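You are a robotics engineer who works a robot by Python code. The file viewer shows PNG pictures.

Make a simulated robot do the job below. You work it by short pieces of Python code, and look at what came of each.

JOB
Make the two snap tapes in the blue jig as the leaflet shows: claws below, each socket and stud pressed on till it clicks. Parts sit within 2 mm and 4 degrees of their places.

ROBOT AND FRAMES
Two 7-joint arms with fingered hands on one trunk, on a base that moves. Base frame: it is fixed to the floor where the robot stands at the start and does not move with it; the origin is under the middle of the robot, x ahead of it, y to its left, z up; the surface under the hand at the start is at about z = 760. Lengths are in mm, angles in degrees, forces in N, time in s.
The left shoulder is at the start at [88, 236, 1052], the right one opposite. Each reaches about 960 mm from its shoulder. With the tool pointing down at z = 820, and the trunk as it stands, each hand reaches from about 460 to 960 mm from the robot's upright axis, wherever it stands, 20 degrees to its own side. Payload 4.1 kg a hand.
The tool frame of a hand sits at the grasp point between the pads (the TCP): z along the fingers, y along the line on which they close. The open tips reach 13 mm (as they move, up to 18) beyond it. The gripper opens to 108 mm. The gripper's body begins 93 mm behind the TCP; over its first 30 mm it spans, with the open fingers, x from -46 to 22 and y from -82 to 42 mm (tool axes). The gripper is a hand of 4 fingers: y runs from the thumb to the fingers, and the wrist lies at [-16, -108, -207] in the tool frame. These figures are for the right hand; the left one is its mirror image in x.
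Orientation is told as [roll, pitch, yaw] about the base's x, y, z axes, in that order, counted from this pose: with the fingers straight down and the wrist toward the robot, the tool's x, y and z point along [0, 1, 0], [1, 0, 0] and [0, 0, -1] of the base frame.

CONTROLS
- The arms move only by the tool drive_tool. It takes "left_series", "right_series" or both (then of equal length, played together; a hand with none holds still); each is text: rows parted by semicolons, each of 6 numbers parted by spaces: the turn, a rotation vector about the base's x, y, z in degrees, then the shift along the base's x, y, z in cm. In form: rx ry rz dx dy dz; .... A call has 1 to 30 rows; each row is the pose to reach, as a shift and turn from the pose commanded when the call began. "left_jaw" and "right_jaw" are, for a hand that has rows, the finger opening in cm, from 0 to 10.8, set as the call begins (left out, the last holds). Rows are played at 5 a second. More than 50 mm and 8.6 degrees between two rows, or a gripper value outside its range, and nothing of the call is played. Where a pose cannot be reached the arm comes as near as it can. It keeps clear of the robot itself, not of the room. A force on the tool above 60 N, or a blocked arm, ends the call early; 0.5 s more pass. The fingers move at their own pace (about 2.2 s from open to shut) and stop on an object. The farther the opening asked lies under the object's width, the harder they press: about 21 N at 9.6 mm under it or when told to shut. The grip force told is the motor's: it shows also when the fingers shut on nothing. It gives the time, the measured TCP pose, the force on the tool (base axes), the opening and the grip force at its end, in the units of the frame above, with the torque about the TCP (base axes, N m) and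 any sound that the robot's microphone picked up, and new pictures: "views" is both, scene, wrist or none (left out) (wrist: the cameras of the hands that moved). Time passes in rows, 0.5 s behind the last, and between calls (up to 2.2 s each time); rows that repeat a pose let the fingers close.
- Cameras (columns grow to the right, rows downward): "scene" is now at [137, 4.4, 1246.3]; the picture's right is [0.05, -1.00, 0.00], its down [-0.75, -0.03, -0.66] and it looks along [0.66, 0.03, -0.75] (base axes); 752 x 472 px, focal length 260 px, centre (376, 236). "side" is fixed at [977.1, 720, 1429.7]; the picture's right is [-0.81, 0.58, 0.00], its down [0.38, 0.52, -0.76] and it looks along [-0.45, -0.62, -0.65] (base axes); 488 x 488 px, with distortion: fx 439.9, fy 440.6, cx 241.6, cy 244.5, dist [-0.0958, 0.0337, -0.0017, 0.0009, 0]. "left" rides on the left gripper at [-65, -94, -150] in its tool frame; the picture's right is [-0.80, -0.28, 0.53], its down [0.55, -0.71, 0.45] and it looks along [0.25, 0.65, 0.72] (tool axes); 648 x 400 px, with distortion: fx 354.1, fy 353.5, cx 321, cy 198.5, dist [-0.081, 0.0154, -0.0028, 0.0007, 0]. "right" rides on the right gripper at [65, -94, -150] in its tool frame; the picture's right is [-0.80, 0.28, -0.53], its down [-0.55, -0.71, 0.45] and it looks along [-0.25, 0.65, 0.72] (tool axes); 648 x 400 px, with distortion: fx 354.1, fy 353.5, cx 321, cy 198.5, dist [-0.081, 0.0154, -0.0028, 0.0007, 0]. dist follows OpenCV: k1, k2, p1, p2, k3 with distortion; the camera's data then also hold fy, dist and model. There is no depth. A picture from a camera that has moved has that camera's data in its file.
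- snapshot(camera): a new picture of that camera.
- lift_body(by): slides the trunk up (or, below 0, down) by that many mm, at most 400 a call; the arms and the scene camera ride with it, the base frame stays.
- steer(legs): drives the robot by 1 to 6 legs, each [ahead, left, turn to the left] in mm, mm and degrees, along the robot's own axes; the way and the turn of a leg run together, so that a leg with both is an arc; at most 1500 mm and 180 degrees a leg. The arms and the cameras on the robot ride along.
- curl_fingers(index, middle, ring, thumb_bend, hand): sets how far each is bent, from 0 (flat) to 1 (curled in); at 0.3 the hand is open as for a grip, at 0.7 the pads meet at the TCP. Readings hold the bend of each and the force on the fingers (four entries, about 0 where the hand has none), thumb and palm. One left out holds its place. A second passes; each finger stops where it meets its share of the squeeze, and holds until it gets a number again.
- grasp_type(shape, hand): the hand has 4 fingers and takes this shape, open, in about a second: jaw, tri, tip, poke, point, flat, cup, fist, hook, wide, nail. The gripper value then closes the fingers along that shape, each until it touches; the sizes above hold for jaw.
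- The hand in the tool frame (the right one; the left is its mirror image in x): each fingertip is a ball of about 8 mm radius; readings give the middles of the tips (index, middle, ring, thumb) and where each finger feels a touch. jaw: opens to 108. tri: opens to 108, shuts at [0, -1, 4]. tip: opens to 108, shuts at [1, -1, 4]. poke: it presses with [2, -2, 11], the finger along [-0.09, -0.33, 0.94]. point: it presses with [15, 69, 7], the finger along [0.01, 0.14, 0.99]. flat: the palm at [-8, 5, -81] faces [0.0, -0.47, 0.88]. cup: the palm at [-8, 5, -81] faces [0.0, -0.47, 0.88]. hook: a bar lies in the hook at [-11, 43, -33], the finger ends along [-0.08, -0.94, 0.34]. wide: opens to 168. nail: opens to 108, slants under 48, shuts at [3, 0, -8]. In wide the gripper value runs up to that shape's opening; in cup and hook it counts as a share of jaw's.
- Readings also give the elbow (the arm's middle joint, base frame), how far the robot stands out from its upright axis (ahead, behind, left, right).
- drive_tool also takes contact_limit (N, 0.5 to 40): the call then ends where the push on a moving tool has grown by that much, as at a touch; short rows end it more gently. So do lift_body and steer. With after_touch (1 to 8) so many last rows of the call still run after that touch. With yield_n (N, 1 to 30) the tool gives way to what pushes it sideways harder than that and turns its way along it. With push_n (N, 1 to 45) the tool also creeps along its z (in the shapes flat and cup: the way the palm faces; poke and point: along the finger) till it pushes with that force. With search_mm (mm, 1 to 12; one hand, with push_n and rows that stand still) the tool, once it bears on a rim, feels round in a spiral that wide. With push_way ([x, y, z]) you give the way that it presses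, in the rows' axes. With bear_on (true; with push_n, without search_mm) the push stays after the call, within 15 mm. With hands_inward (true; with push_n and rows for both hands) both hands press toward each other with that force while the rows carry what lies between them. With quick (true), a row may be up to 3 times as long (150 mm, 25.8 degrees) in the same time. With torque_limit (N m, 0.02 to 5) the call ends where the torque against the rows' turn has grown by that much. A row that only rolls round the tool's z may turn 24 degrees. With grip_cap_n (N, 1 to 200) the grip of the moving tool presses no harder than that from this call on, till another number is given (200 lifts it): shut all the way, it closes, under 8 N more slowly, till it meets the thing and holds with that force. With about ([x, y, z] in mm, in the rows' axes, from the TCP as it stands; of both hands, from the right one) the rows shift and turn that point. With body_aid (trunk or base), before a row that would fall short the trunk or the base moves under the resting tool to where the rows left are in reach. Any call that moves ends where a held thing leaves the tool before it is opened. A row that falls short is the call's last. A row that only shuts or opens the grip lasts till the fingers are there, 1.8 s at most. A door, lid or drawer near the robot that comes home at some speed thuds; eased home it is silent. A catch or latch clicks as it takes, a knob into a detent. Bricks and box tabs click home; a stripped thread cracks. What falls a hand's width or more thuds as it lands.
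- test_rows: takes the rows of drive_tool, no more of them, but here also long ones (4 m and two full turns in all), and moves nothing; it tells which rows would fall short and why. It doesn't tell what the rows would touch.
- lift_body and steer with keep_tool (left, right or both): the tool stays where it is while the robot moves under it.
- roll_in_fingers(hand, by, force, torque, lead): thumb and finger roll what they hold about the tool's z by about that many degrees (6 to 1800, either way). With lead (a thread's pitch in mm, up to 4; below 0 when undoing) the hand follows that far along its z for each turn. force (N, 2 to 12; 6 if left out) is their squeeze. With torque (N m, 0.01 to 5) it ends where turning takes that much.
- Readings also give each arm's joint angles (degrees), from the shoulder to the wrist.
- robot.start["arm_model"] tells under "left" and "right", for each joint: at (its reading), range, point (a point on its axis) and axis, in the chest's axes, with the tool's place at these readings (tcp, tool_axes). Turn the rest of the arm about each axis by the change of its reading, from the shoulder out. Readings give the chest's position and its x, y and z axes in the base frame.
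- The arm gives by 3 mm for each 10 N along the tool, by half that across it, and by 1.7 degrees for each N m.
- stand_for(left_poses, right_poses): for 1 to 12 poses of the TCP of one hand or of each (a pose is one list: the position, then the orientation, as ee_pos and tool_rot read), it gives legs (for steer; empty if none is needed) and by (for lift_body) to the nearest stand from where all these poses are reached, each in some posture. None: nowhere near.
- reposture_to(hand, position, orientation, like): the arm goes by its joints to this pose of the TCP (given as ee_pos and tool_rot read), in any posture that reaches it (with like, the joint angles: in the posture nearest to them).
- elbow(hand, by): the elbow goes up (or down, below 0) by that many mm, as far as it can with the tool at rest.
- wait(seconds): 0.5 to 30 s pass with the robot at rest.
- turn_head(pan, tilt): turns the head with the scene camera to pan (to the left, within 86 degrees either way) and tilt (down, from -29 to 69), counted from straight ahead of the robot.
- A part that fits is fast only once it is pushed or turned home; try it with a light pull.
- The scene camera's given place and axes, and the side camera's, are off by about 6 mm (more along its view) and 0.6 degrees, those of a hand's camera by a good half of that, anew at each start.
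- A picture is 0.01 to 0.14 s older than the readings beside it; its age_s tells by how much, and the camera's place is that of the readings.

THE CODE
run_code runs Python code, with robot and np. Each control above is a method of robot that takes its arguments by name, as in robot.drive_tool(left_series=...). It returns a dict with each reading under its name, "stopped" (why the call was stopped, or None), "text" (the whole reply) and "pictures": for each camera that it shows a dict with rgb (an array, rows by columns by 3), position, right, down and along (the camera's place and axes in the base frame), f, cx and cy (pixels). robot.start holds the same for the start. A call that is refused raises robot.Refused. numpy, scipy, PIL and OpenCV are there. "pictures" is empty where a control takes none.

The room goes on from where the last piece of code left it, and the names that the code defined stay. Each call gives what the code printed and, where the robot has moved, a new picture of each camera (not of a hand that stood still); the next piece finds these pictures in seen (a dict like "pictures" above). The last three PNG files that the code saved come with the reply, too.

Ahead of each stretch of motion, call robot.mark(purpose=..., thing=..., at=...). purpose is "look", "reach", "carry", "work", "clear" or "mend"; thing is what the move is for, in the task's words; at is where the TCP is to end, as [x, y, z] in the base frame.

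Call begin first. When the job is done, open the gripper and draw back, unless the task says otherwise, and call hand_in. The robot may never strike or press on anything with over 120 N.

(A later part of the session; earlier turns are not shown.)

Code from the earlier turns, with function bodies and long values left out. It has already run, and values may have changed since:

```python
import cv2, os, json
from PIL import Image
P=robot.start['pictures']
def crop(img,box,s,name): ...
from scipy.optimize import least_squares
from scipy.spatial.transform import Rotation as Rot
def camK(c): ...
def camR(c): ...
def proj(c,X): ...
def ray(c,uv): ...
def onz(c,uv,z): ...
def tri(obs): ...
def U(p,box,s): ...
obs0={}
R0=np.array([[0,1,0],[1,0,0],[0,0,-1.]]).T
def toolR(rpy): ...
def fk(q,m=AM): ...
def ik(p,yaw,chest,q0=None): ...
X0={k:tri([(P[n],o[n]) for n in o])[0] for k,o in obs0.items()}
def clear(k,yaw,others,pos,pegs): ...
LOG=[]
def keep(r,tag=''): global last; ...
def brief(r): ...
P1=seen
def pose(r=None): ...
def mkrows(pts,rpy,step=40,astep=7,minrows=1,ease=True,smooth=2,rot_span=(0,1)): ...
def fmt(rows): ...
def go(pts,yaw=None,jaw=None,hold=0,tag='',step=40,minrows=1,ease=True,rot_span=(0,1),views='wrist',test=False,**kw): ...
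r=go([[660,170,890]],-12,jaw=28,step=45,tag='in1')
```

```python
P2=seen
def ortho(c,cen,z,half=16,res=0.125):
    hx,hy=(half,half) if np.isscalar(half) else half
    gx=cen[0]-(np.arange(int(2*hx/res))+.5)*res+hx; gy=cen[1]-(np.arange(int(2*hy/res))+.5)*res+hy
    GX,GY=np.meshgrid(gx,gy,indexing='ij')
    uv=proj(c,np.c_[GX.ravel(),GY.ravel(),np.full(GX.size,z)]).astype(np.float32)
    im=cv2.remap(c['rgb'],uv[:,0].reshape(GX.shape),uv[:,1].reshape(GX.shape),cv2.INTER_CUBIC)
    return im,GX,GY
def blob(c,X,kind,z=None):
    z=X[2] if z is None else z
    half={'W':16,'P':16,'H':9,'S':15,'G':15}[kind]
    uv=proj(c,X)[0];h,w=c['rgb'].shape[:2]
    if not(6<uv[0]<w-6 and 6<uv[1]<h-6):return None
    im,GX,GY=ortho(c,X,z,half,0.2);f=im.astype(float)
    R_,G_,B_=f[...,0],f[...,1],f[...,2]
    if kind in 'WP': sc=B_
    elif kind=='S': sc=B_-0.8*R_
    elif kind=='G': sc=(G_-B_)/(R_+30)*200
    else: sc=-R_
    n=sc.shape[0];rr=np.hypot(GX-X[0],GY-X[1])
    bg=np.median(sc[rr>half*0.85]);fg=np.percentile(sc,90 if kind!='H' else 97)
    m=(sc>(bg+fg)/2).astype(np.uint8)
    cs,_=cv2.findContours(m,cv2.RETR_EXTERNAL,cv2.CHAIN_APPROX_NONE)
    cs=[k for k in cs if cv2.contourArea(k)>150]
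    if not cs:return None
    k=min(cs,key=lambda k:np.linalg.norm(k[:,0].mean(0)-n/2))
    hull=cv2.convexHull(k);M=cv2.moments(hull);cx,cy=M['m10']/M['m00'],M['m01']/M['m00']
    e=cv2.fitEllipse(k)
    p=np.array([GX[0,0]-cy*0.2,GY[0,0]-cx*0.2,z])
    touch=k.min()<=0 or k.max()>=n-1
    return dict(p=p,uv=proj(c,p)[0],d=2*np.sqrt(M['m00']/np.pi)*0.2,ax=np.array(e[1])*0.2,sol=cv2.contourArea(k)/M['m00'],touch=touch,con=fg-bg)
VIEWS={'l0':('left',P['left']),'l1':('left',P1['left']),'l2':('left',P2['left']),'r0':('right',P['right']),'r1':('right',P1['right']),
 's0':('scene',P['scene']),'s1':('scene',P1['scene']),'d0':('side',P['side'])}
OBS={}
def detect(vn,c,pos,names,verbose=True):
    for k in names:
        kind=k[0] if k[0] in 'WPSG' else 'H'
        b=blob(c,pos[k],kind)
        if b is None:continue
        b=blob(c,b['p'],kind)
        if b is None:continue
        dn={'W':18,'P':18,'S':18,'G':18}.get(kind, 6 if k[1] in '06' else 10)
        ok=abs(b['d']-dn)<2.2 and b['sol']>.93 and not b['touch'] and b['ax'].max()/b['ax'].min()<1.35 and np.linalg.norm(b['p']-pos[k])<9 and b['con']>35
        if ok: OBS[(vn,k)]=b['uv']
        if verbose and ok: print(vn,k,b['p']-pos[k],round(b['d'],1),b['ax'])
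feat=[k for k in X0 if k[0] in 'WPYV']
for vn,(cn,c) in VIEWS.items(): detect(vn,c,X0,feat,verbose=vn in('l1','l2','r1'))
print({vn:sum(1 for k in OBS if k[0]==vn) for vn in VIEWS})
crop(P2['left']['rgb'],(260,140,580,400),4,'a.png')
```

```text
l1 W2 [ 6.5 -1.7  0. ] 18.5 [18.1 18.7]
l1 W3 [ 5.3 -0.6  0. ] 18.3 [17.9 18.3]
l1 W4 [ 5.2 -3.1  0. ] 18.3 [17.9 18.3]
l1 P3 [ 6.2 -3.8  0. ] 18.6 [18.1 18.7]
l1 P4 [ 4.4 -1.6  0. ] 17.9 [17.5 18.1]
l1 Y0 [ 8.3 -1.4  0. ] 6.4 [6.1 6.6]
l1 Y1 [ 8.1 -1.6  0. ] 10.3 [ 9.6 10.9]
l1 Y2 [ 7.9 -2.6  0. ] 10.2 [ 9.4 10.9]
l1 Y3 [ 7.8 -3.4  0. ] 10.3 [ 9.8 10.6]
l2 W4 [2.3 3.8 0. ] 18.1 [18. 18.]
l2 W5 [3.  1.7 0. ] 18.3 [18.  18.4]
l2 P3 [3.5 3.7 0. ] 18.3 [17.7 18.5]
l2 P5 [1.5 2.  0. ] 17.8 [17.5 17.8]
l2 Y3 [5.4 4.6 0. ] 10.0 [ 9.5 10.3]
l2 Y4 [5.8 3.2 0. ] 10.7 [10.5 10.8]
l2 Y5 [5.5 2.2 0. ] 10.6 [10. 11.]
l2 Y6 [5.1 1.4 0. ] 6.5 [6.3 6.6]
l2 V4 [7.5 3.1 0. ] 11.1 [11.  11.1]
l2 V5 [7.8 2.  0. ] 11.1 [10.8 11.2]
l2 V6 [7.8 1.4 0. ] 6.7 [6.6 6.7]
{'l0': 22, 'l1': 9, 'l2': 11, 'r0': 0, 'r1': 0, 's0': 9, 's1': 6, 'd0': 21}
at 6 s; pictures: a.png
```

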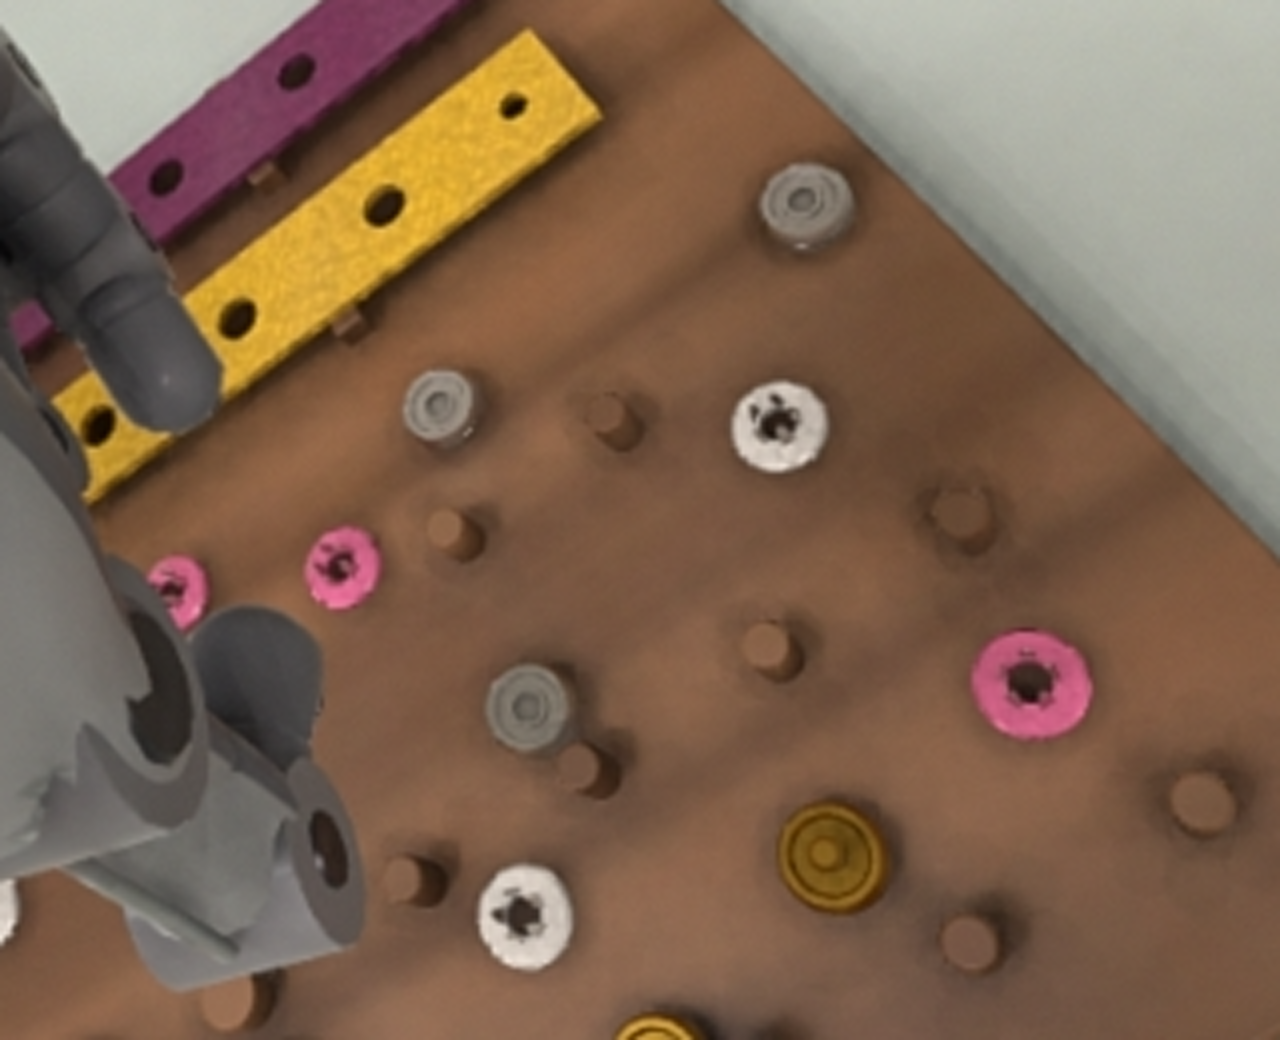

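```python
CAL={n:np.zeros(6) for n in('left','right','scene','side')};CAL['st0']=np.zeros(3)
ST0={'l0','r0','s0'}
VOFF={}
def corr(cn,c,cal=None,vn=None,voff=None):
    cal=cal or CAL;e=cal[cn];R=camR(c)
    pos=c['position']+e[:3]@R
    R2=Rot.from_rotvec(np.radians(e[3:])).as_matrix()@R
    if vn in ST0:
        s=cal['st0'];Q=Rot.from_euler('z',s[2],degrees=True).as_matrix()
        pos=Q@pos+np.r_[s[:2],0];R2=R2@Q.T
    vo=(VOFF if voff is None else voff).get(vn)
    if vo is not None:
        pos=pos+vo[:3];R2=Rot.from_rotvec(np.radians(vo[3:])).as_matrix()@R2
    d=dict(c);d.update(position=pos,right=R2[0],down=R2[1],along=R2[2]);return d
def CV(vn): return corr(*VIEWS[vn],vn=vn)
POS={k:v.copy() for k,v in X0.items()}
from scipy.sparse import lil_matrix
def BA(extra=None,verbose=True,sv=(0.3,0.06)):
    names=sorted({k for _,k in OBS});vns=sorted({v for v,_ in OBS})
    cn=['left','right','scene','side']
    x0=np.r_[np.concatenate([CAL[n] for n in cn]),CAL['st0'],np.concatenate([VOFF.get(v,np.zeros(6)) for v in vns]),np.concatenate([POS[k] for k in names])]
    idx={k:i for i,k in enumerate(names)}
    by={v:([idx[k] for (w,k) in OBS if w==v],np.array([OBS[o] for o in OBS if o[0]==v])) for v in vns}
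    sig=np.r_[[2.5]*3,[.3]*3,[2.5]*3,[.3]*3,[5]*3,[.5]*3,[5]*3,[.5]*3,3,3,.3]
    def un(x):
        cal={n:x[6*i:6*i+6] for i,n in enumerate(cn)};cal['st0']=x[24:27]
        vo={v:x[27+6*i:33+6*i] for i,v in enumerate(vns)}
        return cal,vo,x[27+6*len(vns):].reshape(-1,3)
    def f(x):
        cal,vo,X=un(x);res=[x[:27]/sig]
        for v in vns:
            c=corr(*VIEWS[v],cal=cal,vn=v,voff=vo)
            res.append(((proj(c,X[by[v][0]])-by[v][1])/0.35).ravel())
            res.append(vo[v]/np.r_[[sv[0]]*3,[sv[1]]*3])
        res.append(((X-np.array([X0[k] for k in names]))/50).ravel())
        for grp in (lambda k:k[0] in 'WP',lambda k:k[0] in 'YV',lambda k:k[0] in 'NF' and k[1] in '12345'):
            z=np.array([X[idx[k],2] for k in names if grp(k)])
            if len(z): res.append((z-z.mean())/0.2)
        if extra: res.append(extra(cal,{k:X[i] for k,i in idx.items()}))
        return np.concatenate(res)
    s=least_squares(f,x0,loss='soft_l1',f_scale=2,max_nfev=25)
    cal,vo,X=un(s.x);CAL.update(cal);VOFF.update(vo)
    for k in names:POS[k]=X[idx[k]].copy()
    if verbose:
        for k in CAL:print(k,np.round(CAL[k],2).tolist())
        for v in vns:
            e=proj(CV(v),X[by[v][0]])-by[v][1];print(v,len(e),'rms',round(np.sqrt((e**2).mean()),2),'max',round(abs(e).max(),2),np.round(VOFF[v],2).tolist())
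for k,o in obs0.items():
    if k[0] in 'NF':
        OBS[('s0',k)]=o['scene'];OBS[('d0',k)]=o['side']
for k,p in {'V2':(146,51),'V3':(227,119),'V4':(306,187),'V5':(385,254)}.items(): pass
BA()
for it in range(2):
    for vn in VIEWS: detect(vn,CV(vn),POS,feat,verbose=False)
    BA(verbose=it==1)
for k in feat: print(k,POS[k],POS[k]-X0[k])
```

```text
left [-0.06, -0.05, 2.52, 0.27, -0.09, -0.31]
right [0.0, 0.0, -0.0, 0.0, 0.0, -0.0]
scene [-0.67, -1.76, -6.1, -0.39, 0.07, -0.15]
side [1.1, -0.38, 1.54, -0.02, 0.02, -0.16]
st0 [0.89, -0.35, 0.02]
d0 31 rms 0.08 max 0.18 [-0.01, -0.0, -0.0, -0.0, 0.0, -0.0]
l0 22 rms 0.07 max 0.23 [0.04, -0.07, -0.08, 0.0, -0.02, 0.01]
l1 9 rms 0.05 max 0.1 [-0.08, 0.11, -0.01, 0.03, 0.01, -0.02]
l2 11 rms 0.08 max 0.22 [0.05, -0.04, 0.07, -0.02, 0.0, 0.0]
s0 19 rms 0.07 max 0.19 [-0.03, 0.07, 0.0, 0.01, 0.03, 0.0]
s1 6 rms 0.08 max 0.14 [0.02, -0.06, 0.02, -0.02, -0.03, -0.01]
left [-0.6, -1.09, 7.83, 0.32, -0.16, -0.22]
right [-0.14, 2.47, -8.93, 0.27, 0.1, 0.07]
scene [-0.17, -1.52, -2.38, -0.44, 0.07, -0.08]
side [-0.04, 3.3, 0.32, 0.05, 0.17, -0.13]
st0 [0.91, -0.53, 0.04]
d0 31 rms 0.07 max 0.16 [0.0, 0.01, -0.01, 0.0, 0.0, -0.0]
l0 22 rms 0.08 max 0.21 [0.06, -0.16, -0.06, -0.02, -0.03, 0.01]
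l1 19 rms 0.06 max 0.17 [-0.12, 0.14, -0.02, 0.04, 0.0, -0.03]
l2 11 rms 0.09 max 0.19 [0.11, 0.0, 0.06, -0.01, 0.02, 0.01]
r0 7 rms 0.08 max 0.15 [-0.04, 0.1, 0.03, -0.02, 0.04, 0.01]
r1 15 rms 0.05 max 0.11 [-0.03, -0.1, 0.0, 0.03, -0.03, -0.0]
s0 25 rms 0.07 max 0.2 [-0.02, 0.05, -0.01, 0.01, 0.02, 0.0]
s1 14 rms 0.1 max 0.23 [0.02, -0.05, 0.02, -0.02, -0.02, -0.0]
W1 [854.5 380.7 772.6] [3.2 2.1 2. ]
W2 [713.6 309.1 772.6] [4.2 2.6 2.7]
W3 [646.6 372.  772.7] [5.  2.3 2.2]
W4 [638.6 203.1 772.6] [5.  3.3 1.8]
W5 [677.5 108.  772.6] [4.6 3.6 1.7]
P1 [813.8 387.1 772.6] [3.2 2.3 2.2]
P2 [743.9 231.6 772.6] [4.4 3.1 1.9]
P3 [718.9 194.8 772.6] [3.9 3.1 2. ]
P4 [596.3 291.2 772.6] [5.3 3.  1.6]
P5 [614.8 109.6 772.6] [5.1 3.9 1.3]
Y0 [806.6 350.4 781. ] [3.7 1.9 2.4]
Y1 [801.8 312.9 781. ] [3.8 2.5 2.1]
Y2 [795.9 268.6 781. ] [3.6 2.6 2.1]
Y3 [790.1 224.  781. ] [3.5 2.9 1.9]
Y4 [784.4 179.7 781. ] [3.9 3.  1.8]
Y5 [778.5 135.1 781. ] [4.  3.3 1.6]
Y6 [773.8  97.7 781. ] [4.1 3.4 0.9]
V0 [860.2 343.9 781. ] [3.6 1.6 2.1]
V1 [855.3 306.4 781.1] [3.6 2.6 2.2]
V2 [849.5 262.  781. ] [3.2 2.4 2.1]
V3 [843.7 217.6 781. ] [3.6 2.7 1.8]
V4 [837.9 173.1 781.1] [3.8 3.  1.5]
V5 [832.1 128.5 781. ] [3.7 3.2 1.8]
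V6 [827.2  91.1 781. ] [3.9 3.8 1.7]
at 6 s; pictures: none, as the robot has not moved
```

```python
def tips(r=None):
    r=r or last;p,R=pose(r);return p+np.array(r['left_fingertips'])@R.T
c=CV('l2');print(proj(c,tips()),proj(P2['left'],tips()))
r=go([[676,108,797]],-20,tag='hoverW5')
def addview(r,cam='left'):
    vn=cam[0]+str(len(VIEWS)+10);VIEWS[vn]=(cam,r['pictures'][cam]);return vn
vn=addview(r);detect(vn,CV(vn),POS,feat)
print(r['left_fingertips'],tips())
crop(r['pictures']['left']['rgb'],(240,180,460,380),5,'a.png')
```

```text
[[304.8 230.1]
 [240.8 253.2]
 [191.7 275.7]
 [325.3 305.2]] [[304.9 228.5]
 [244.  249.1]
 [197.3 270.2]
 [324.  299.7]]
t 6.9 stop None pos [672.7, 106.7, 797.7] rot [-0.1, 0.4, -20.2] F [-0.1, -0.7, 1.8] T [0.03, 0.01, 0.0] w 28.1 g 0.1 ff [0.0, 0.1, 0.0, 0.0, 0.0, 0.0]
   > left joints allow a turn about the tool's z of: [140.0, -120.0]
l18 P5 [ 0.3 -0.2  0. ] 17.4 [17.  17.5]
l18 Y2 [-0.1 -0.1  0. ] 10.3 [ 9.9 10.6]
[[-1.7, 21.7, -8.1], [8.9, -3.8, -50.3], [27.6, -6.8, -59.2], [0.0, -21.7, -9.6]] [[692.5  97.6 805.7]
 [672.6 116.3 848. ]
 [676.3 134.9 856.9]
 [652.4 114.2 807.5]]
at 7 s; pictures: scene, left, side, a.png
```

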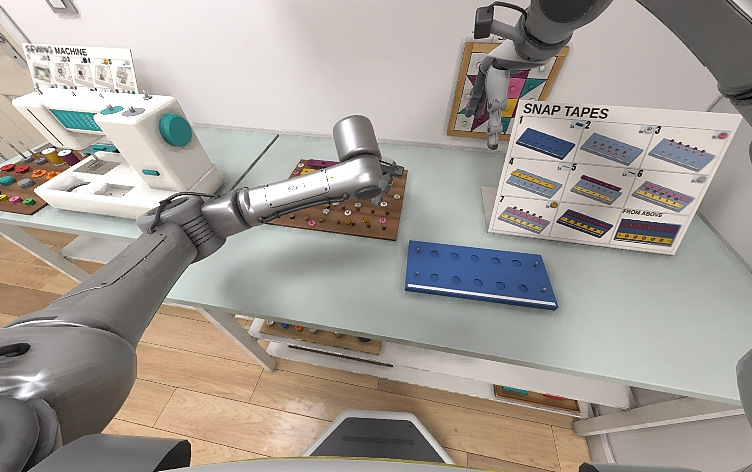

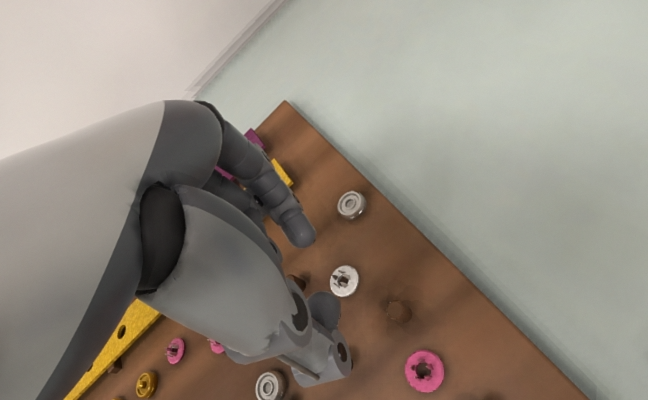

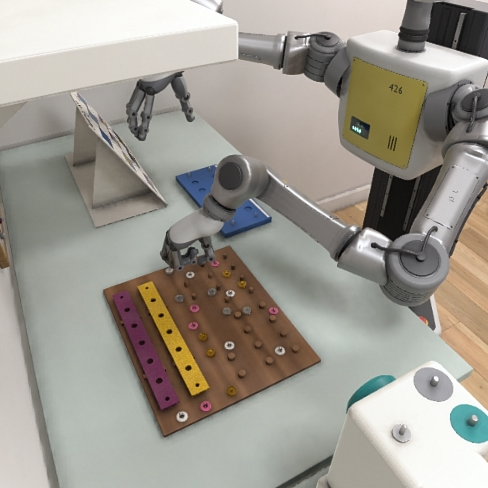

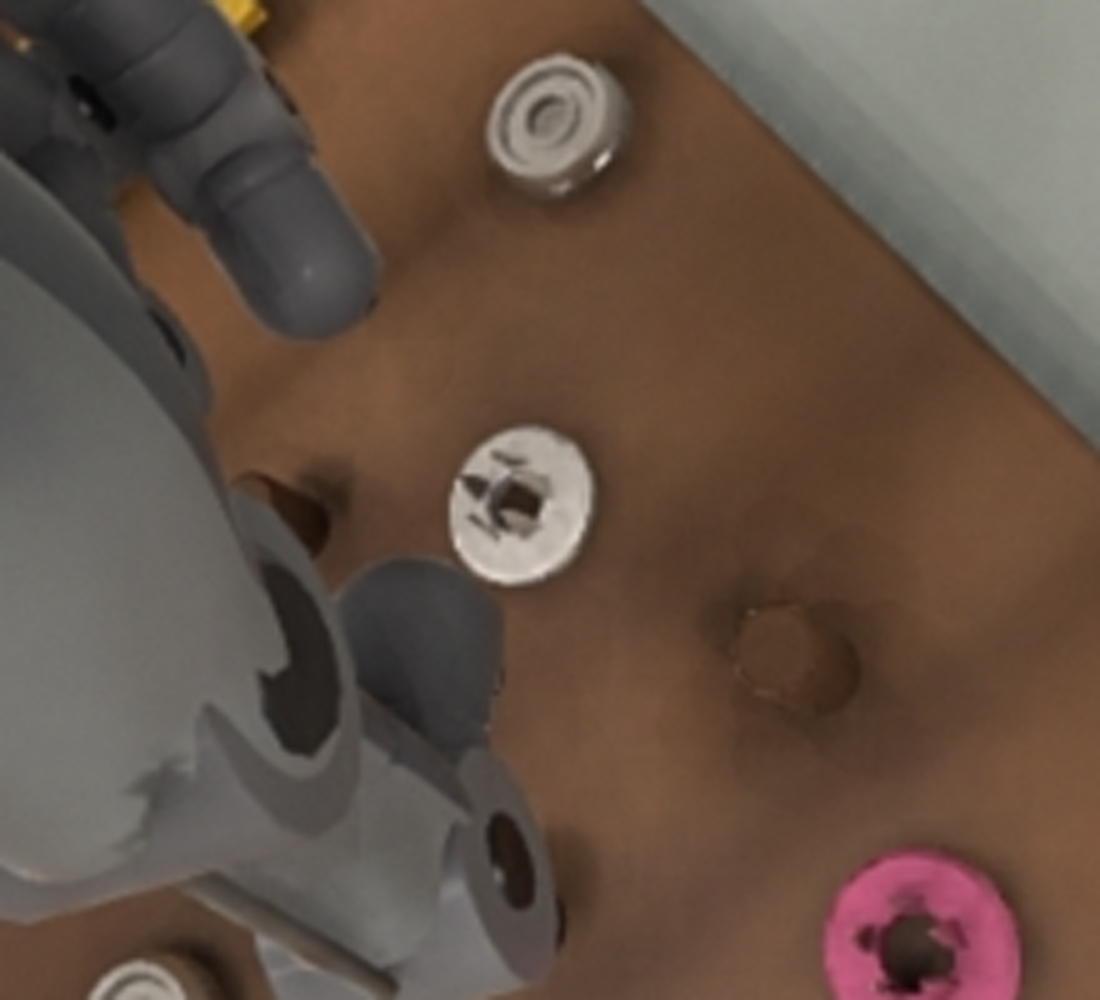

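```python
s=robot.snapshot(camera='left');print(s.keys());print(s['text']);print({k:v for k,v in s['pictures']['left'].items() if k!='rgb'})
print({k:v for k,v in r['pictures']['left'].items() if k!='rgb'})
print({k:v for k,v in seen['left'].items() if k!='rgb'})
im=s['pictures']['left']['rgb']
def overlay(c,box,s,name,circles=(),pts=(),lines=(),gain=1.0):
    x0,y0,x1,y1=box
    im=cv2.resize(c['rgb'][y0:y1,x0:x1],None,fx=s,fy=s,interpolation=cv2.INTER_CUBIC)
    if gain!=1: im=(255*(im/255.)**(1/gain)).astype(np.uint8)
    im=im.copy()
    T=lambda uv:(((uv-[x0,y0])+.5)*s-.5)
    for X,rad,col in circles:
        a=np.linspace(0,2*np.pi,60);q=T(proj(c,np.array(X)+rad*np.c_[np.cos(a),np.sin(a),0*a]))
        cv2.polylines(im,[(q*16).astype(np.int32)],True,col,1,cv2.LINE_AA,4)
    for X,rad,col in pts:
        v=np.array(X)-c['position'];d=np.linalg.norm(v);v/=d;e1=np.cross(v,[0,0,1.]);e1/=np.linalg.norm(e1);e2=np.cross(v,e1)
        a=np.linspace(0,2*np.pi,60);q=T(proj(c,np.array(X)+rad*(np.outer(np.cos(a),e1)+np.outer(np.sin(a),e2))))
        cv2.polylines(im,[(q*16).astype(np.int32)],True,col,1,cv2.LINE_AA,4)
    for L,col in lines:
        cv2.polylines(im,[(T(proj(c,L))*16).astype(np.int32)],False,col,1,cv2.LINE_AA,4)
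    if name: Image.fromarray(im).save(name)
    return im
c=CV(vn);T_=tips()
overlay(c,(270,200,380,340),8,'a.png',circles=[(POS['W5'],8.75,(255,0,0))],pts=[(T_[0],8,(0,255,0)),(T_[3],8,(0,255,0))],gain=1.4)
T0=tips(robot.start)
overlay(CV('l0'),(220,130,380,240),7,'b.png',pts=[(T0[i],8,(0,255,0)) for i in range(4)],gain=1.4)
```

```text
dict_keys(['stopped', 'text', 'taken', 'pictures'])
taken
{'position': array([565.9,  78.2, 946.9]), 'right': array([-0.5, -0.7, -0.5]), 'down': array([-0.5,  0.8, -0.4]), 'along': array([ 0.7,  0. , -0.7]), 'f': 354.1, 'cx': 321.0, 'cy': 198.5, 'fy': 353.5, 'dist': array([-0.1,  0. , -0. ,  0. ,  0. ]), 'model': 'radial', 'age_s': 0.026}
{'position': array([565.9,  78.2, 946.9]), 'right': array([-0.5, -0.7, -0.5]), 'down': array([-0.5,  0.8, -0.4]), 'along': array([ 0.7,  0. , -0.7]), 'f': 354.1, 'cx': 321.0, 'cy': 198.5, 'fy': 353.5, 'dist': array([-0.1,  0. , -0. ,  0. ,  0. ]), 'model': 'radial', 'age_s': 0.026}
{'position': array([565.9,  78.2, 946.9]), 'right': array([-0.5, -0.7, -0.5]), 'down': array([-0.5,  0.8, -0.4]), 'along': array([ 0.7,  0. , -0.7]), 'f': 354.1, 'cx': 321.0, 'cy': 198.5, 'fy': 353.5, 'dist': array([-0.1,  0. , -0. ,  0. ,  0. ]), 'model': 'radial', 'age_s': 0.026}
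at 7 s; pictures: a.png, b.png
```

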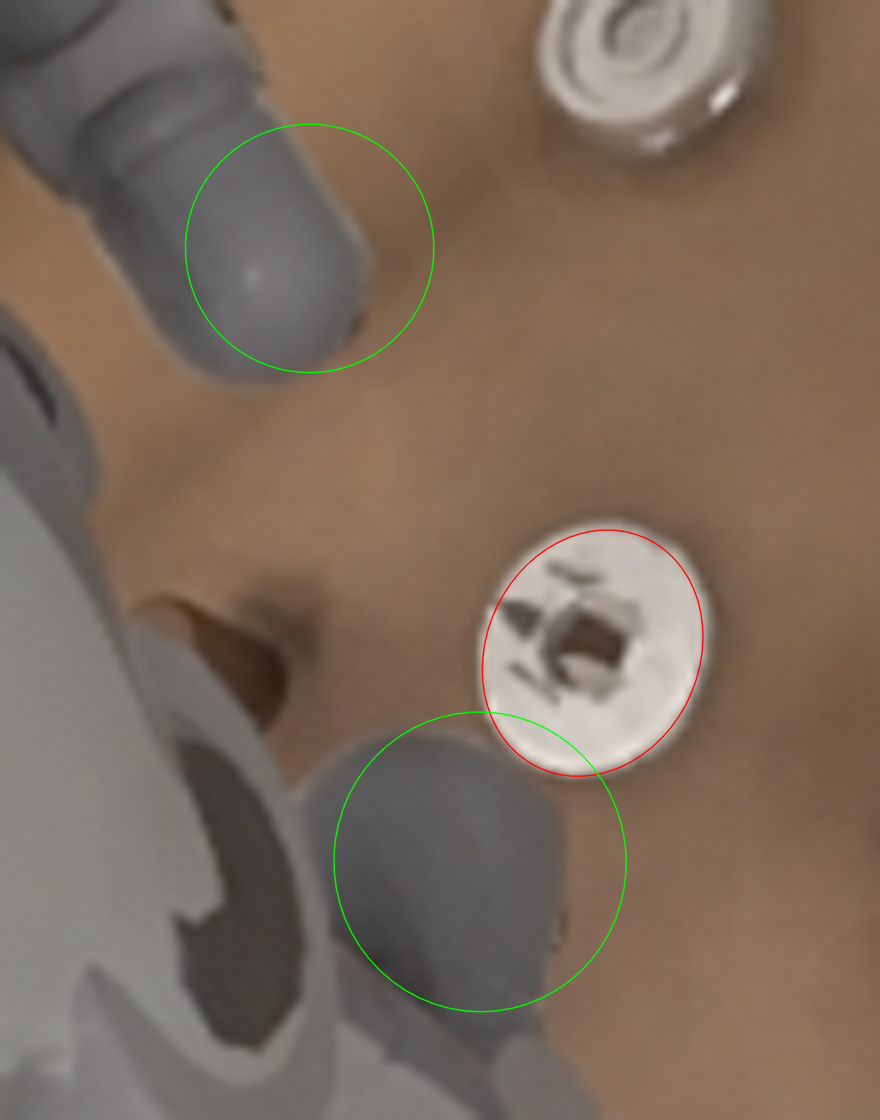

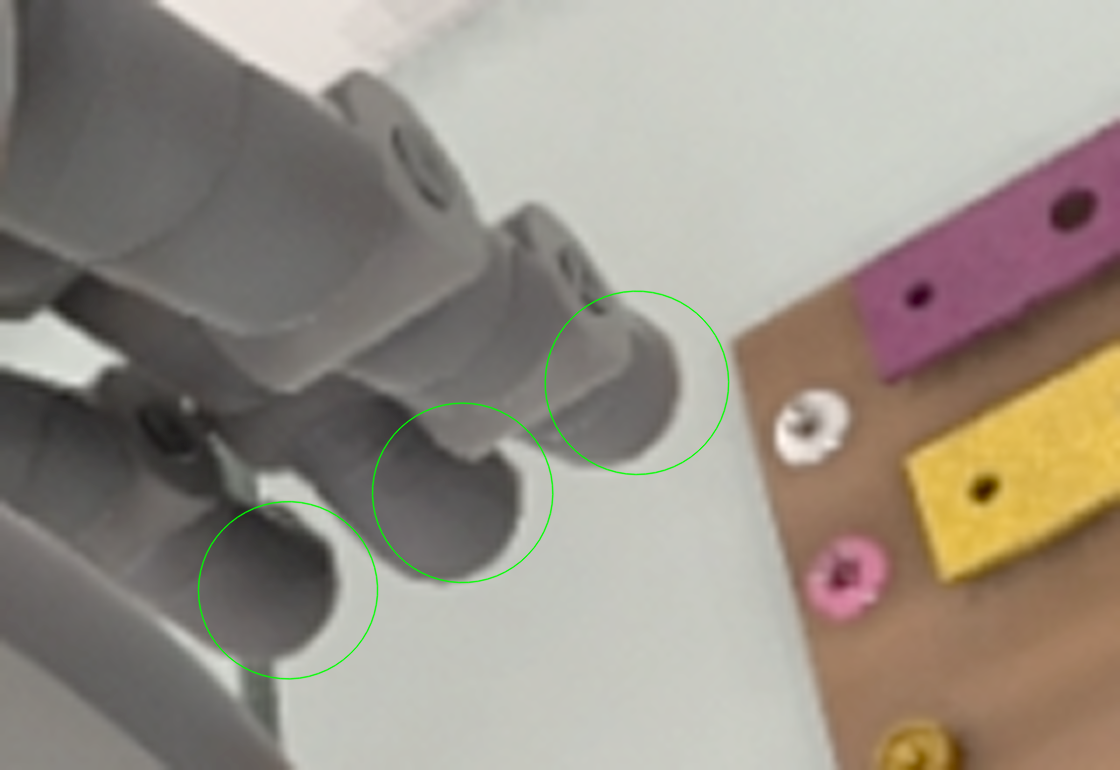

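```python
np.set_printoptions(precision=2,suppress=True,linewidth=150)
def camtool(r,c=None):
    c=c or r['pictures']['left'];p,R=pose(r)
    return (c['position']-p)@R, camR(c)@R
ref=camtool(robot.start)[1]
for r_,c_ in [(robot.start,None),(LOG[2][1],P1['left']),(LOG[3][1],None),(LOG[3][1],P2['left']),(LOG[4][1],None),(LOG[4][1],seen['left'])]:
    t,Rr=camtool(r_,c_);print(r_['left_ee_pos'],r_['left_tool_rot'],t,Rot.from_matrix(ref.T@Rr).as_rotvec(degrees=True))
print(open('now.json').read()[:1500])
for tag,r_ in LOG:
    q=r_['left_joint angles'];x,R,_=fk(q);A=np.array(r_['chest axes']).T
    print(tag,A@x+r_['chest position']-r_['left_ee_pos'],Rot.from_matrix(A@R@pose(r_)[1].T).as_rotvec(degrees=True),r_['chest position'],q)
```

```text
[586.7, 332.1, 1029.2] [0.0, 0.0, 0.0] [ -64.6  -92.5 -149.6] [0. 0. 0.]
[586.4, 432.3, 1029.0] [0.0, 0.0, 0.0] [ -66.9  -92.  -149.4] [0.05 0.01 0.09]
[661.2, 170.6, 891.2] [-0.1, -0.1, -12.0] [ -65.81  -94.07 -149.15] [ 0.02 -0.09  0.01]
[661.2, 170.6, 891.2] [-0.1, -0.1, -12.0] [ -65.81  -94.07 -149.15] [ 0.02 -0.09  0.01]
[672.7, 106.7, 797.7] [-0.1, 0.4, -20.2] [ -63.88  -91.43 -148.45] [-0.03 -0.09  0.18]
[672.7, 106.7, 797.7] [-0.1, 0.4, -20.2] [ -63.88  -91.43 -148.45] [-0.03 -0.09  0.18]
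{"scene": "pics/016_scene", "right": "pics/016_right", "left": "pics/016_left", "side": "pics/016_side"}
start [-5.02 -0.47  2.63] [-0.03 -0.16  0.05] [3.0, 0.4, 1043.2] [55.7, 73.9, -21.1, 125.9, 73.2, -97.9, 55.8]
steer [-4.2  -0.72  2.4 ] [-0.01 -0.1  -0.08] [4.1, 101.0, 1043.0] [55.7, 73.9, -21.1, 126.0, 73.3, -97.9, 55.8]
nail [-4.17 -0.49  2.32] [-0.03 -0.1  -0.09] [4.1, 101.3, 1043.0] [55.7, 73.9, -21.1, 126.0, 73.3, -97.9, 55.8]
in1 [-3.68 -0.65  1.43] [ 0.16 -0.14  0.08] [6.1, 99.3, 1042.1] [64.5, 39.7, -49.1, 115.4, 46.8, -93.9, 62.7]
hoverW5 [-1.65 -0.02  2.58] [ 0.07 -0.22  0.01] [5.3, 99.2, 1043.1] [61.1, 32.0, -57.3, 106.2, 39.6, -82.0, 57.1]
at 7 s; pictures: none, as the robot has not moved
```

```python
TC=np.array([-65,-94,-150.])
RC=Rot.from_matrix(ref).as_matrix()@Rot.from_rotvec(np.radians([0.01,-0.04,0.07])).as_matrix()
def pose_c(c):
    R=camR(c).T@RC
    return c['position']-R@TC,R
def cur():
    return robot.snapshot(camera='left')['pictures']['left']
def pose(r=None):
    if r is not None and 'left' in r['pictures']: return pose_c(r['pictures']['left'])
    if r is None or r is last:
        return pose_c(last['pictures']['left'] if 'left' in last['pictures'] else cur())
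    return np.array(r['left_ee_pos'],float),toolR(r['left_tool_rot'])
def rpyof(R): return Rot.from_matrix(R@R0.T).as_euler('xyz',degrees=True)
def brief(r):
    p,R=pose(r)
    print('t',r['t'],'stop',r['stopped'],'pos',p,'rot',rpyof(R),'F',r['left_ft_force'],'T',r['left_wrist_torque'],'w',r['left_gripper_width'],'g',r['left_finger_force'],'ff',r['left_finger forces'])
    for l in r['text'].split('\n'):
        if not l.startswith(('left_','right_','t:','trunk','robot x','stands','chest','head','left joints')): print('   >',l)
brief(r)
OBS[(vn,'W5')]=blob(CV(vn),POS['W5'],'W')['uv'];print(blob(CV(vn),POS['W5'],'W'))
BA()
c=CV(vn);T_=tips()
overlay(c,(270,200,380,340),8,'a.png',circles=[(POS['W5'],8.75,(255,0,0))],pts=[(T_[0],7.3,(0,255,0)),(T_[3],7.3,(0,255,0))],gain=1.4)
T0=tips(robot.start)
overlay(CV('l0'),(220,130,380,240),7,'b.png',pts=[(T0[i],7.3,(0,255,0)) for i in range(4)],gain=1.4)
```

```text
t 6.9 stop None pos [675.39 107.22 796.13] rot [ -0.05   0.44 -20.09] F [-0.1, -0.7, 1.8] T [0.03, 0.01, 0.0] w 28.1 g 0.1 ff [0.0, 0.1, 0.0, 0.0, 0.0, 0.0]
{'p': array([677.64, 107.82, 772.62]), 'uv': array([343.34, 280.54]), 'd': np.float64(17.918860130915508), 'ax': array([16.88, 17.25]), 'sol': 0.7889602664763264, 'touch': np.False_, 'con': np.float64(107.0)}
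left [-0.38, -1.21, 7.92, 0.32, -0.15, -0.21]
right [0.15, 2.63, -8.61, 0.25, 0.1, 0.08]
scene [0.12, -1.38, -2.33, -0.45, 0.07, -0.07]
side [-0.02, 3.36, 0.21, 0.06, 0.19, -0.13]
st0 [0.96, -0.63, 0.05]
d0 31 rms 0.07 max 0.16 [0.0, 0.01, -0.01, 0.0, 0.0, -0.0]
l0 22 rms 0.07 max 0.2 [0.06, -0.15, -0.07, -0.02, -0.03, 0.01]
l1 19 rms 0.06 max 0.18 [-0.12, 0.15, -0.03, 0.05, 0.01, -0.03]
l18 3 rms 0.07 max 0.09 [-0.07, 0.02, 0.03, -0.0, -0.0, -0.01]
l2 11 rms 0.11 max 0.24 [0.19, -0.02, 0.03, -0.01, 0.03, 0.02]
r0 7 rms 0.08 max 0.14 [-0.04, 0.1, 0.03, -0.02, 0.03, 0.01]
r1 15 rms 0.06 max 0.13 [-0.03, -0.1, 0.0, 0.03, -0.03, -0.0]
s0 25 rms 0.07 max 0.2 [-0.02, 0.04, -0.01, 0.01, 0.02, 0.0]
s1 14 rms 0.1 max 0.23 [0.02, -0.05, 0.02, -0.02, -0.02, -0.0]
at 7 s; pictures: a.png, b.png
```

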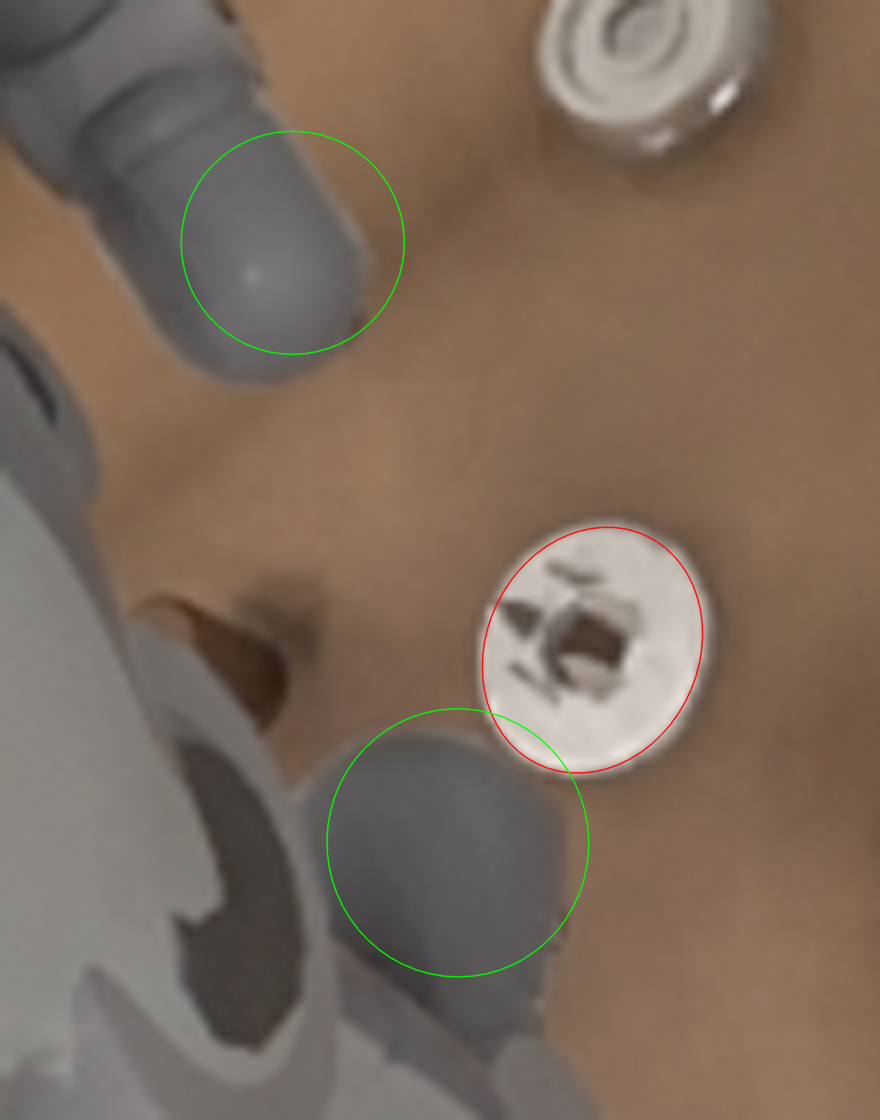

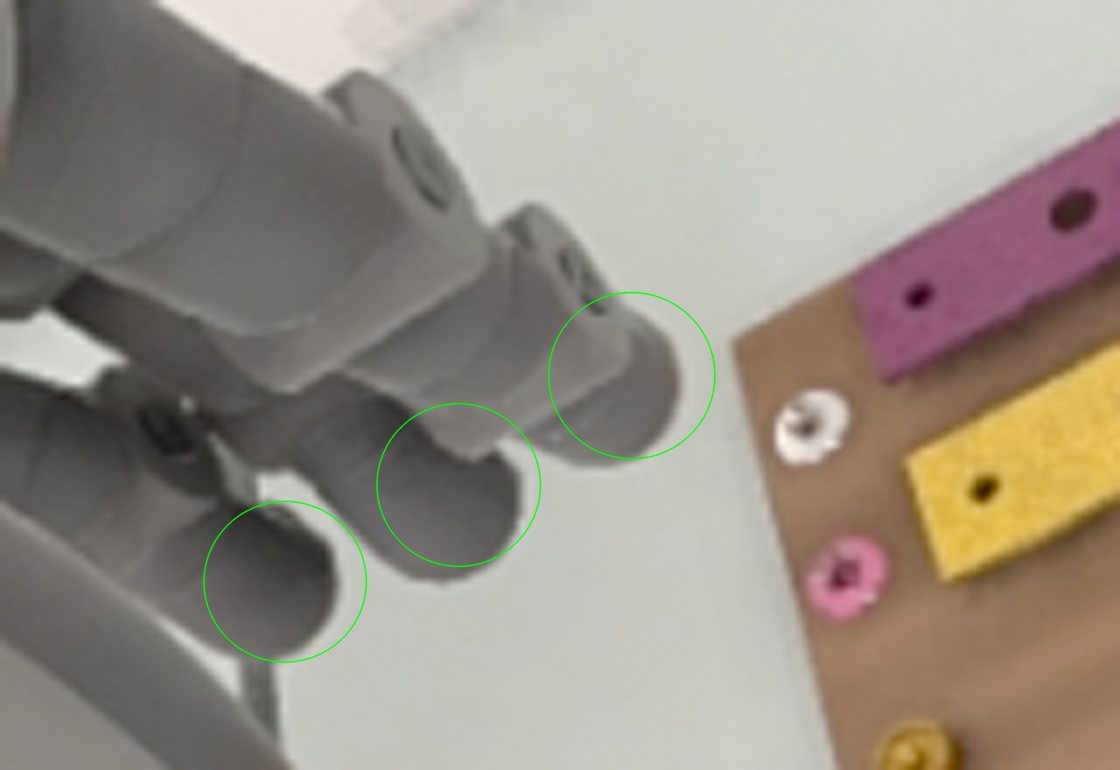

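```python
VH=vn
TIPOBS=[(VH,tips()[0],(302.3,233.1)),(VH,tips()[3],(323.7,307.3))]
TIP0=[(T0[0],(305.3,184.6)),(T0[1],(282.1,200.9)),(T0[2],(256.1,212.9))]
def extra(cal,X):
    res=[(proj(corr('left',VIEWS[v][1],cal),x)[0]-uv)/1.0 for v,x,uv in TIPOBS]
    res+=[(proj(corr('left',P['left'],cal),x)[0]-uv)/1.5 for x,uv in TIP0]
    return np.concatenate(res)
BA(extra);print(extra(CAL,None))
for k in ['W5','P5','Y3']:print(k,POS[k])
c=CV(VH)
for nm,uv in {'pegtop':U((775,648),(240,180),5)}.items(): print(onz(c,uv,779))
o,GX,GY=ortho(c,POS['W5'],POS['W5'][2],14,0.04);Image.fromarray(o).save('a.png')
o,GX,GY=ortho(c,POS['P5'],POS['P5'][2],14,0.04);Image.fromarray(o).save('b.png')
```

```text
left [1.27, -2.42, 8.2, 0.29, -0.22, -0.29]
right [1.13, 3.95, -7.9, 0.32, 0.05, 0.03]
scene [1.27, -1.19, -1.99, -0.43, -0.0, -0.14]
side [-1.82, 2.81, 2.19, 0.06, 0.15, -0.21]
st0 [0.83, -0.6, 0.05]
d0 31 rms 0.07 max 0.16 [0.01, -0.0, -0.01, 0.0, 0.0, -0.0]
l0 22 rms 0.07 max 0.2 [0.06, -0.14, -0.07, -0.02, -0.03, 0.01]
l1 19 rms 0.06 max 0.18 [-0.1, 0.17, -0.03, 0.05, 0.01, -0.03]
l18 3 rms 0.06 max 0.08 [-0.04, 0.02, 0.04, -0.0, 0.0, -0.01]
l2 11 rms 0.1 max 0.22 [0.14, -0.01, 0.03, -0.01, 0.03, 0.02]
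r0 7 rms 0.08 max 0.13 [-0.04, 0.09, 0.03, -0.02, 0.03, 0.01]
r1 15 rms 0.06 max 0.12 [-0.03, -0.12, 0.0, 0.03, -0.03, -0.0]
s0 25 rms 0.07 max 0.21 [-0.02, 0.04, -0.01, 0.01, 0.02, -0.0]
s1 14 rms 0.1 max 0.23 [0.02, -0.05, 0.02, -0.02, -0.02, -0.0]
[ 0.26 -0.63 -0.94  0.57  1.03 -0.25  0.09 -0.69  0.97  0.54]
W5 [677.61 105.48 771.75]
P5 [614.97 107.24 771.76]
Y3 [790.35 221.41 780.14]
[[641.14  95.7  779.  ]]
at 7 s; pictures: a.png, b.png
```

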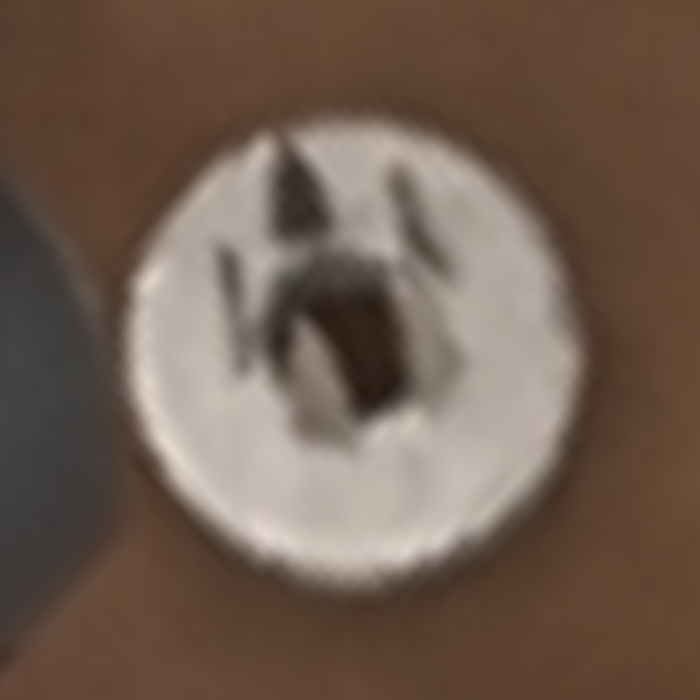

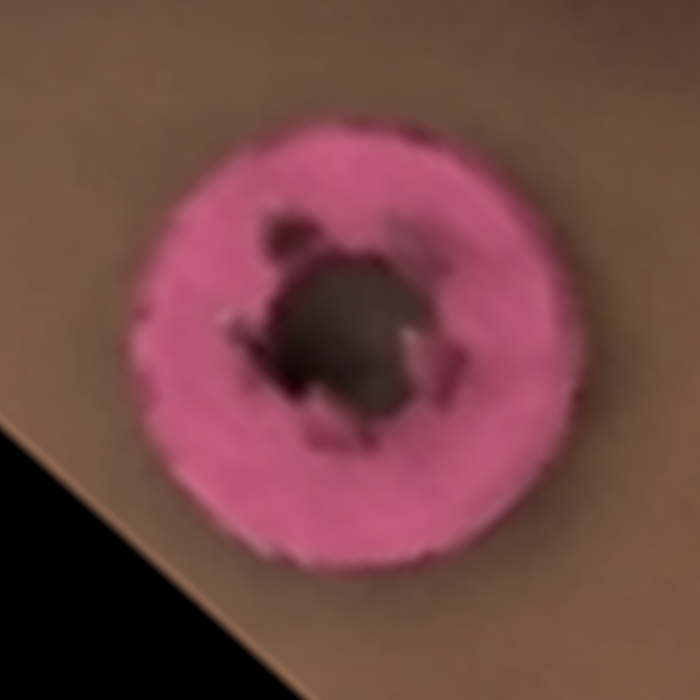

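```python
def tcp_for(xy,yaw,off): 
    return np.array(xy[:2])-(toolR([0,0,yaw])@np.r_[off[:2],0])[:2]
def still(n,jaw=None,tag='',views='wrist',**kw):
    if jaw is not None: kw['left_jaw']=jaw/10
    r=keep(robot.drive_tool(left_series=fmt([np.zeros(6)]*n),views=views,**kw),tag);brief(r);return r
def show(r,name,box=(270,200,390,340),s=6,**kw):
    return overlay(corr('left',r['pictures']['left']),box,s,name,**kw)
t=tcp_for(POS['W5'],-20,[-1.3,0])
robot.mark(purpose='reach',thing='white claw',at=[*t,770])
r=go([[*t,775]],-20,step=10,tag='W5 down');show(r,'a.png')
r=still(4,push_n=3,tag='W5 press');show(r,'b.png');print(r['left_fingertips'])
```

```text
t 7.9 stop None pos [677.89 106.46 775.27] rot [  0.01  -0.1  -20.15] F [-0.6, 0.7, -0.3] T [-0.02, 0.02, 0.02] w 28.1 g 0.0 ff [0.0, 0.1, 0.0, 0.0, 0.1, 0.0]
t 9.0 stop None pos [677.84 105.35 771.25] rot [ -0.01   0.08 -20.18] F [-0.1, -0.8, -0.2] T [0.02, 0.0, 0.01] w 28.1 g 0.0 ff [0.0, 0.0, 0.1, 0.0, 0.1, 0.1]
[[-1.7, 21.7, -8.1], [8.9, -3.8, -50.3], [27.6, -6.8, -59.2], [0.0, -21.7, -9.6]]
at 9 s; pictures: scene, left, side, a.png, b.png
```

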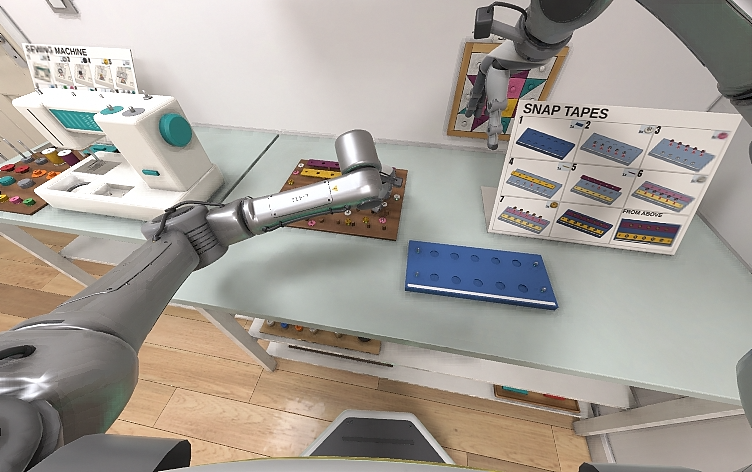

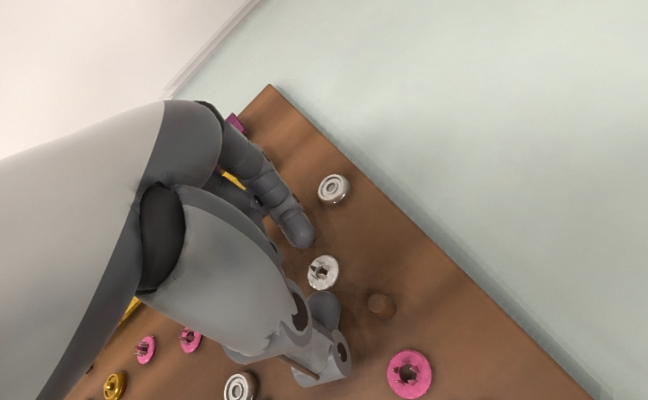

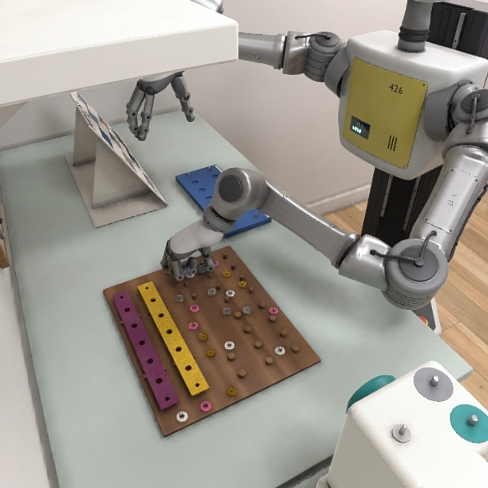

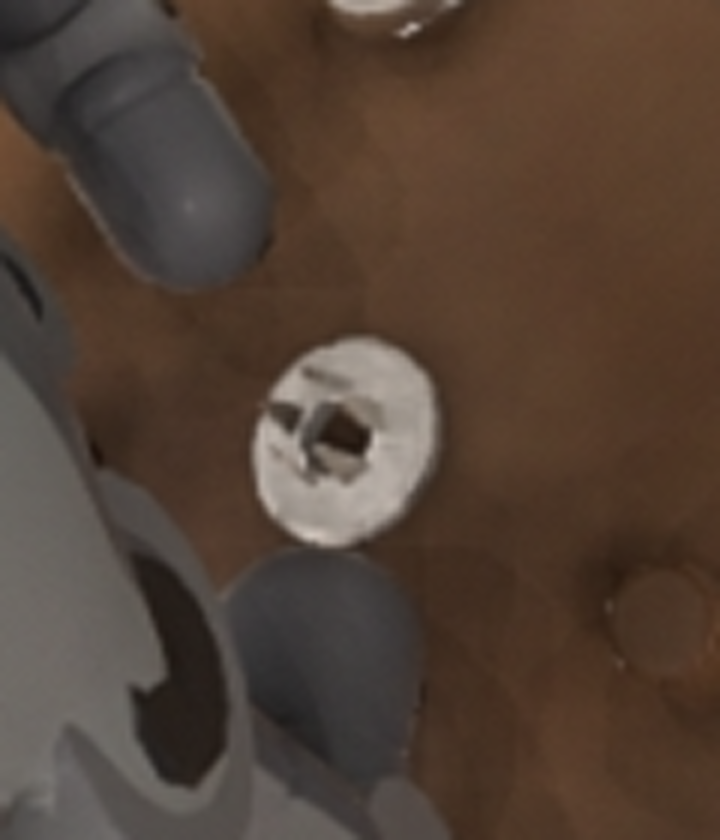

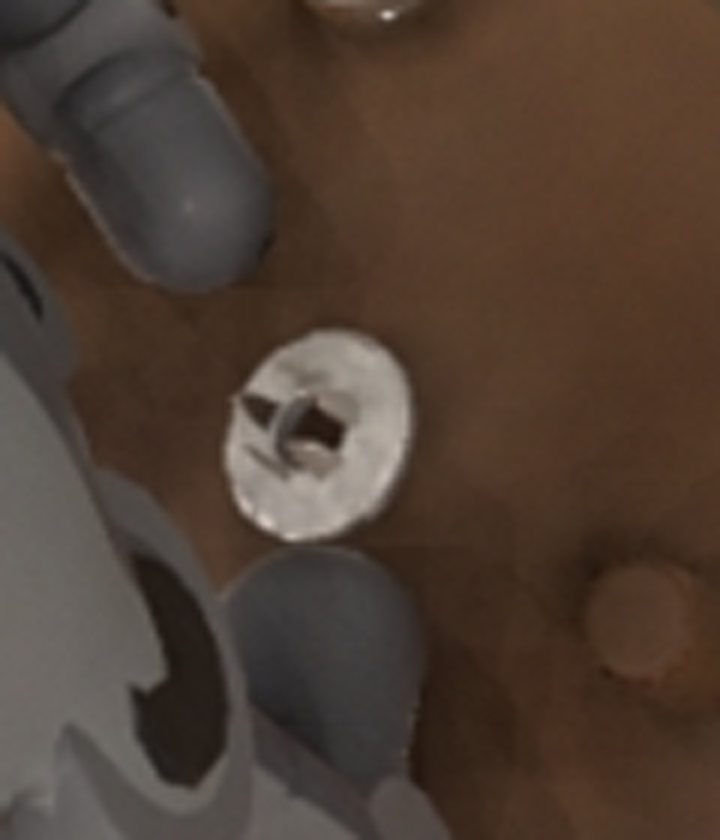

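```python
for tag,r_ in LOG[-2:]:
    c=corr('left',r_['pictures']['left'])
    print(tag,[blob(c,POS[k],k[0])['p']-POS[k] for k in ('W5','P5')])
r=still(5,push_n=3,tag='W5 press2');show(r,'b.png');print(r['left_fingertips'])
c=corr('left',r['pictures']['left']);print([blob(c,POS[k],k[0])['p']-POS[k] for k in ('W5','P5')])
```

```text
W5 down [array([ 0.03, -0.87,  0.  ]), array([ 0.05, -0.84,  0.  ])]
W5 press [array([-0.51, -1.47,  0.  ]), array([-0.51, -1.35,  0.  ])]
t 10.2 stop None pos [678.33 106.04 767.68] rot [  0.06  -0.25 -20.21] F [0.1, 0.0, 4.3] T [-0.06, -0.12, 0.01] w 28.1 g 0.1 ff [3.8, 0.0, 0.0, 0.0, 0.1, 0.0]
[[-1.9, 21.3, -7.8], [8.9, -3.8, -50.3], [27.6, -6.8, -59.2], [0.0, -21.7, -9.6]]
[array([-1.15, -1.47,  0.  ]), array([-0.57, -1.29,  0.  ])]
at 10 s; pictures: scene, side, b.png
```

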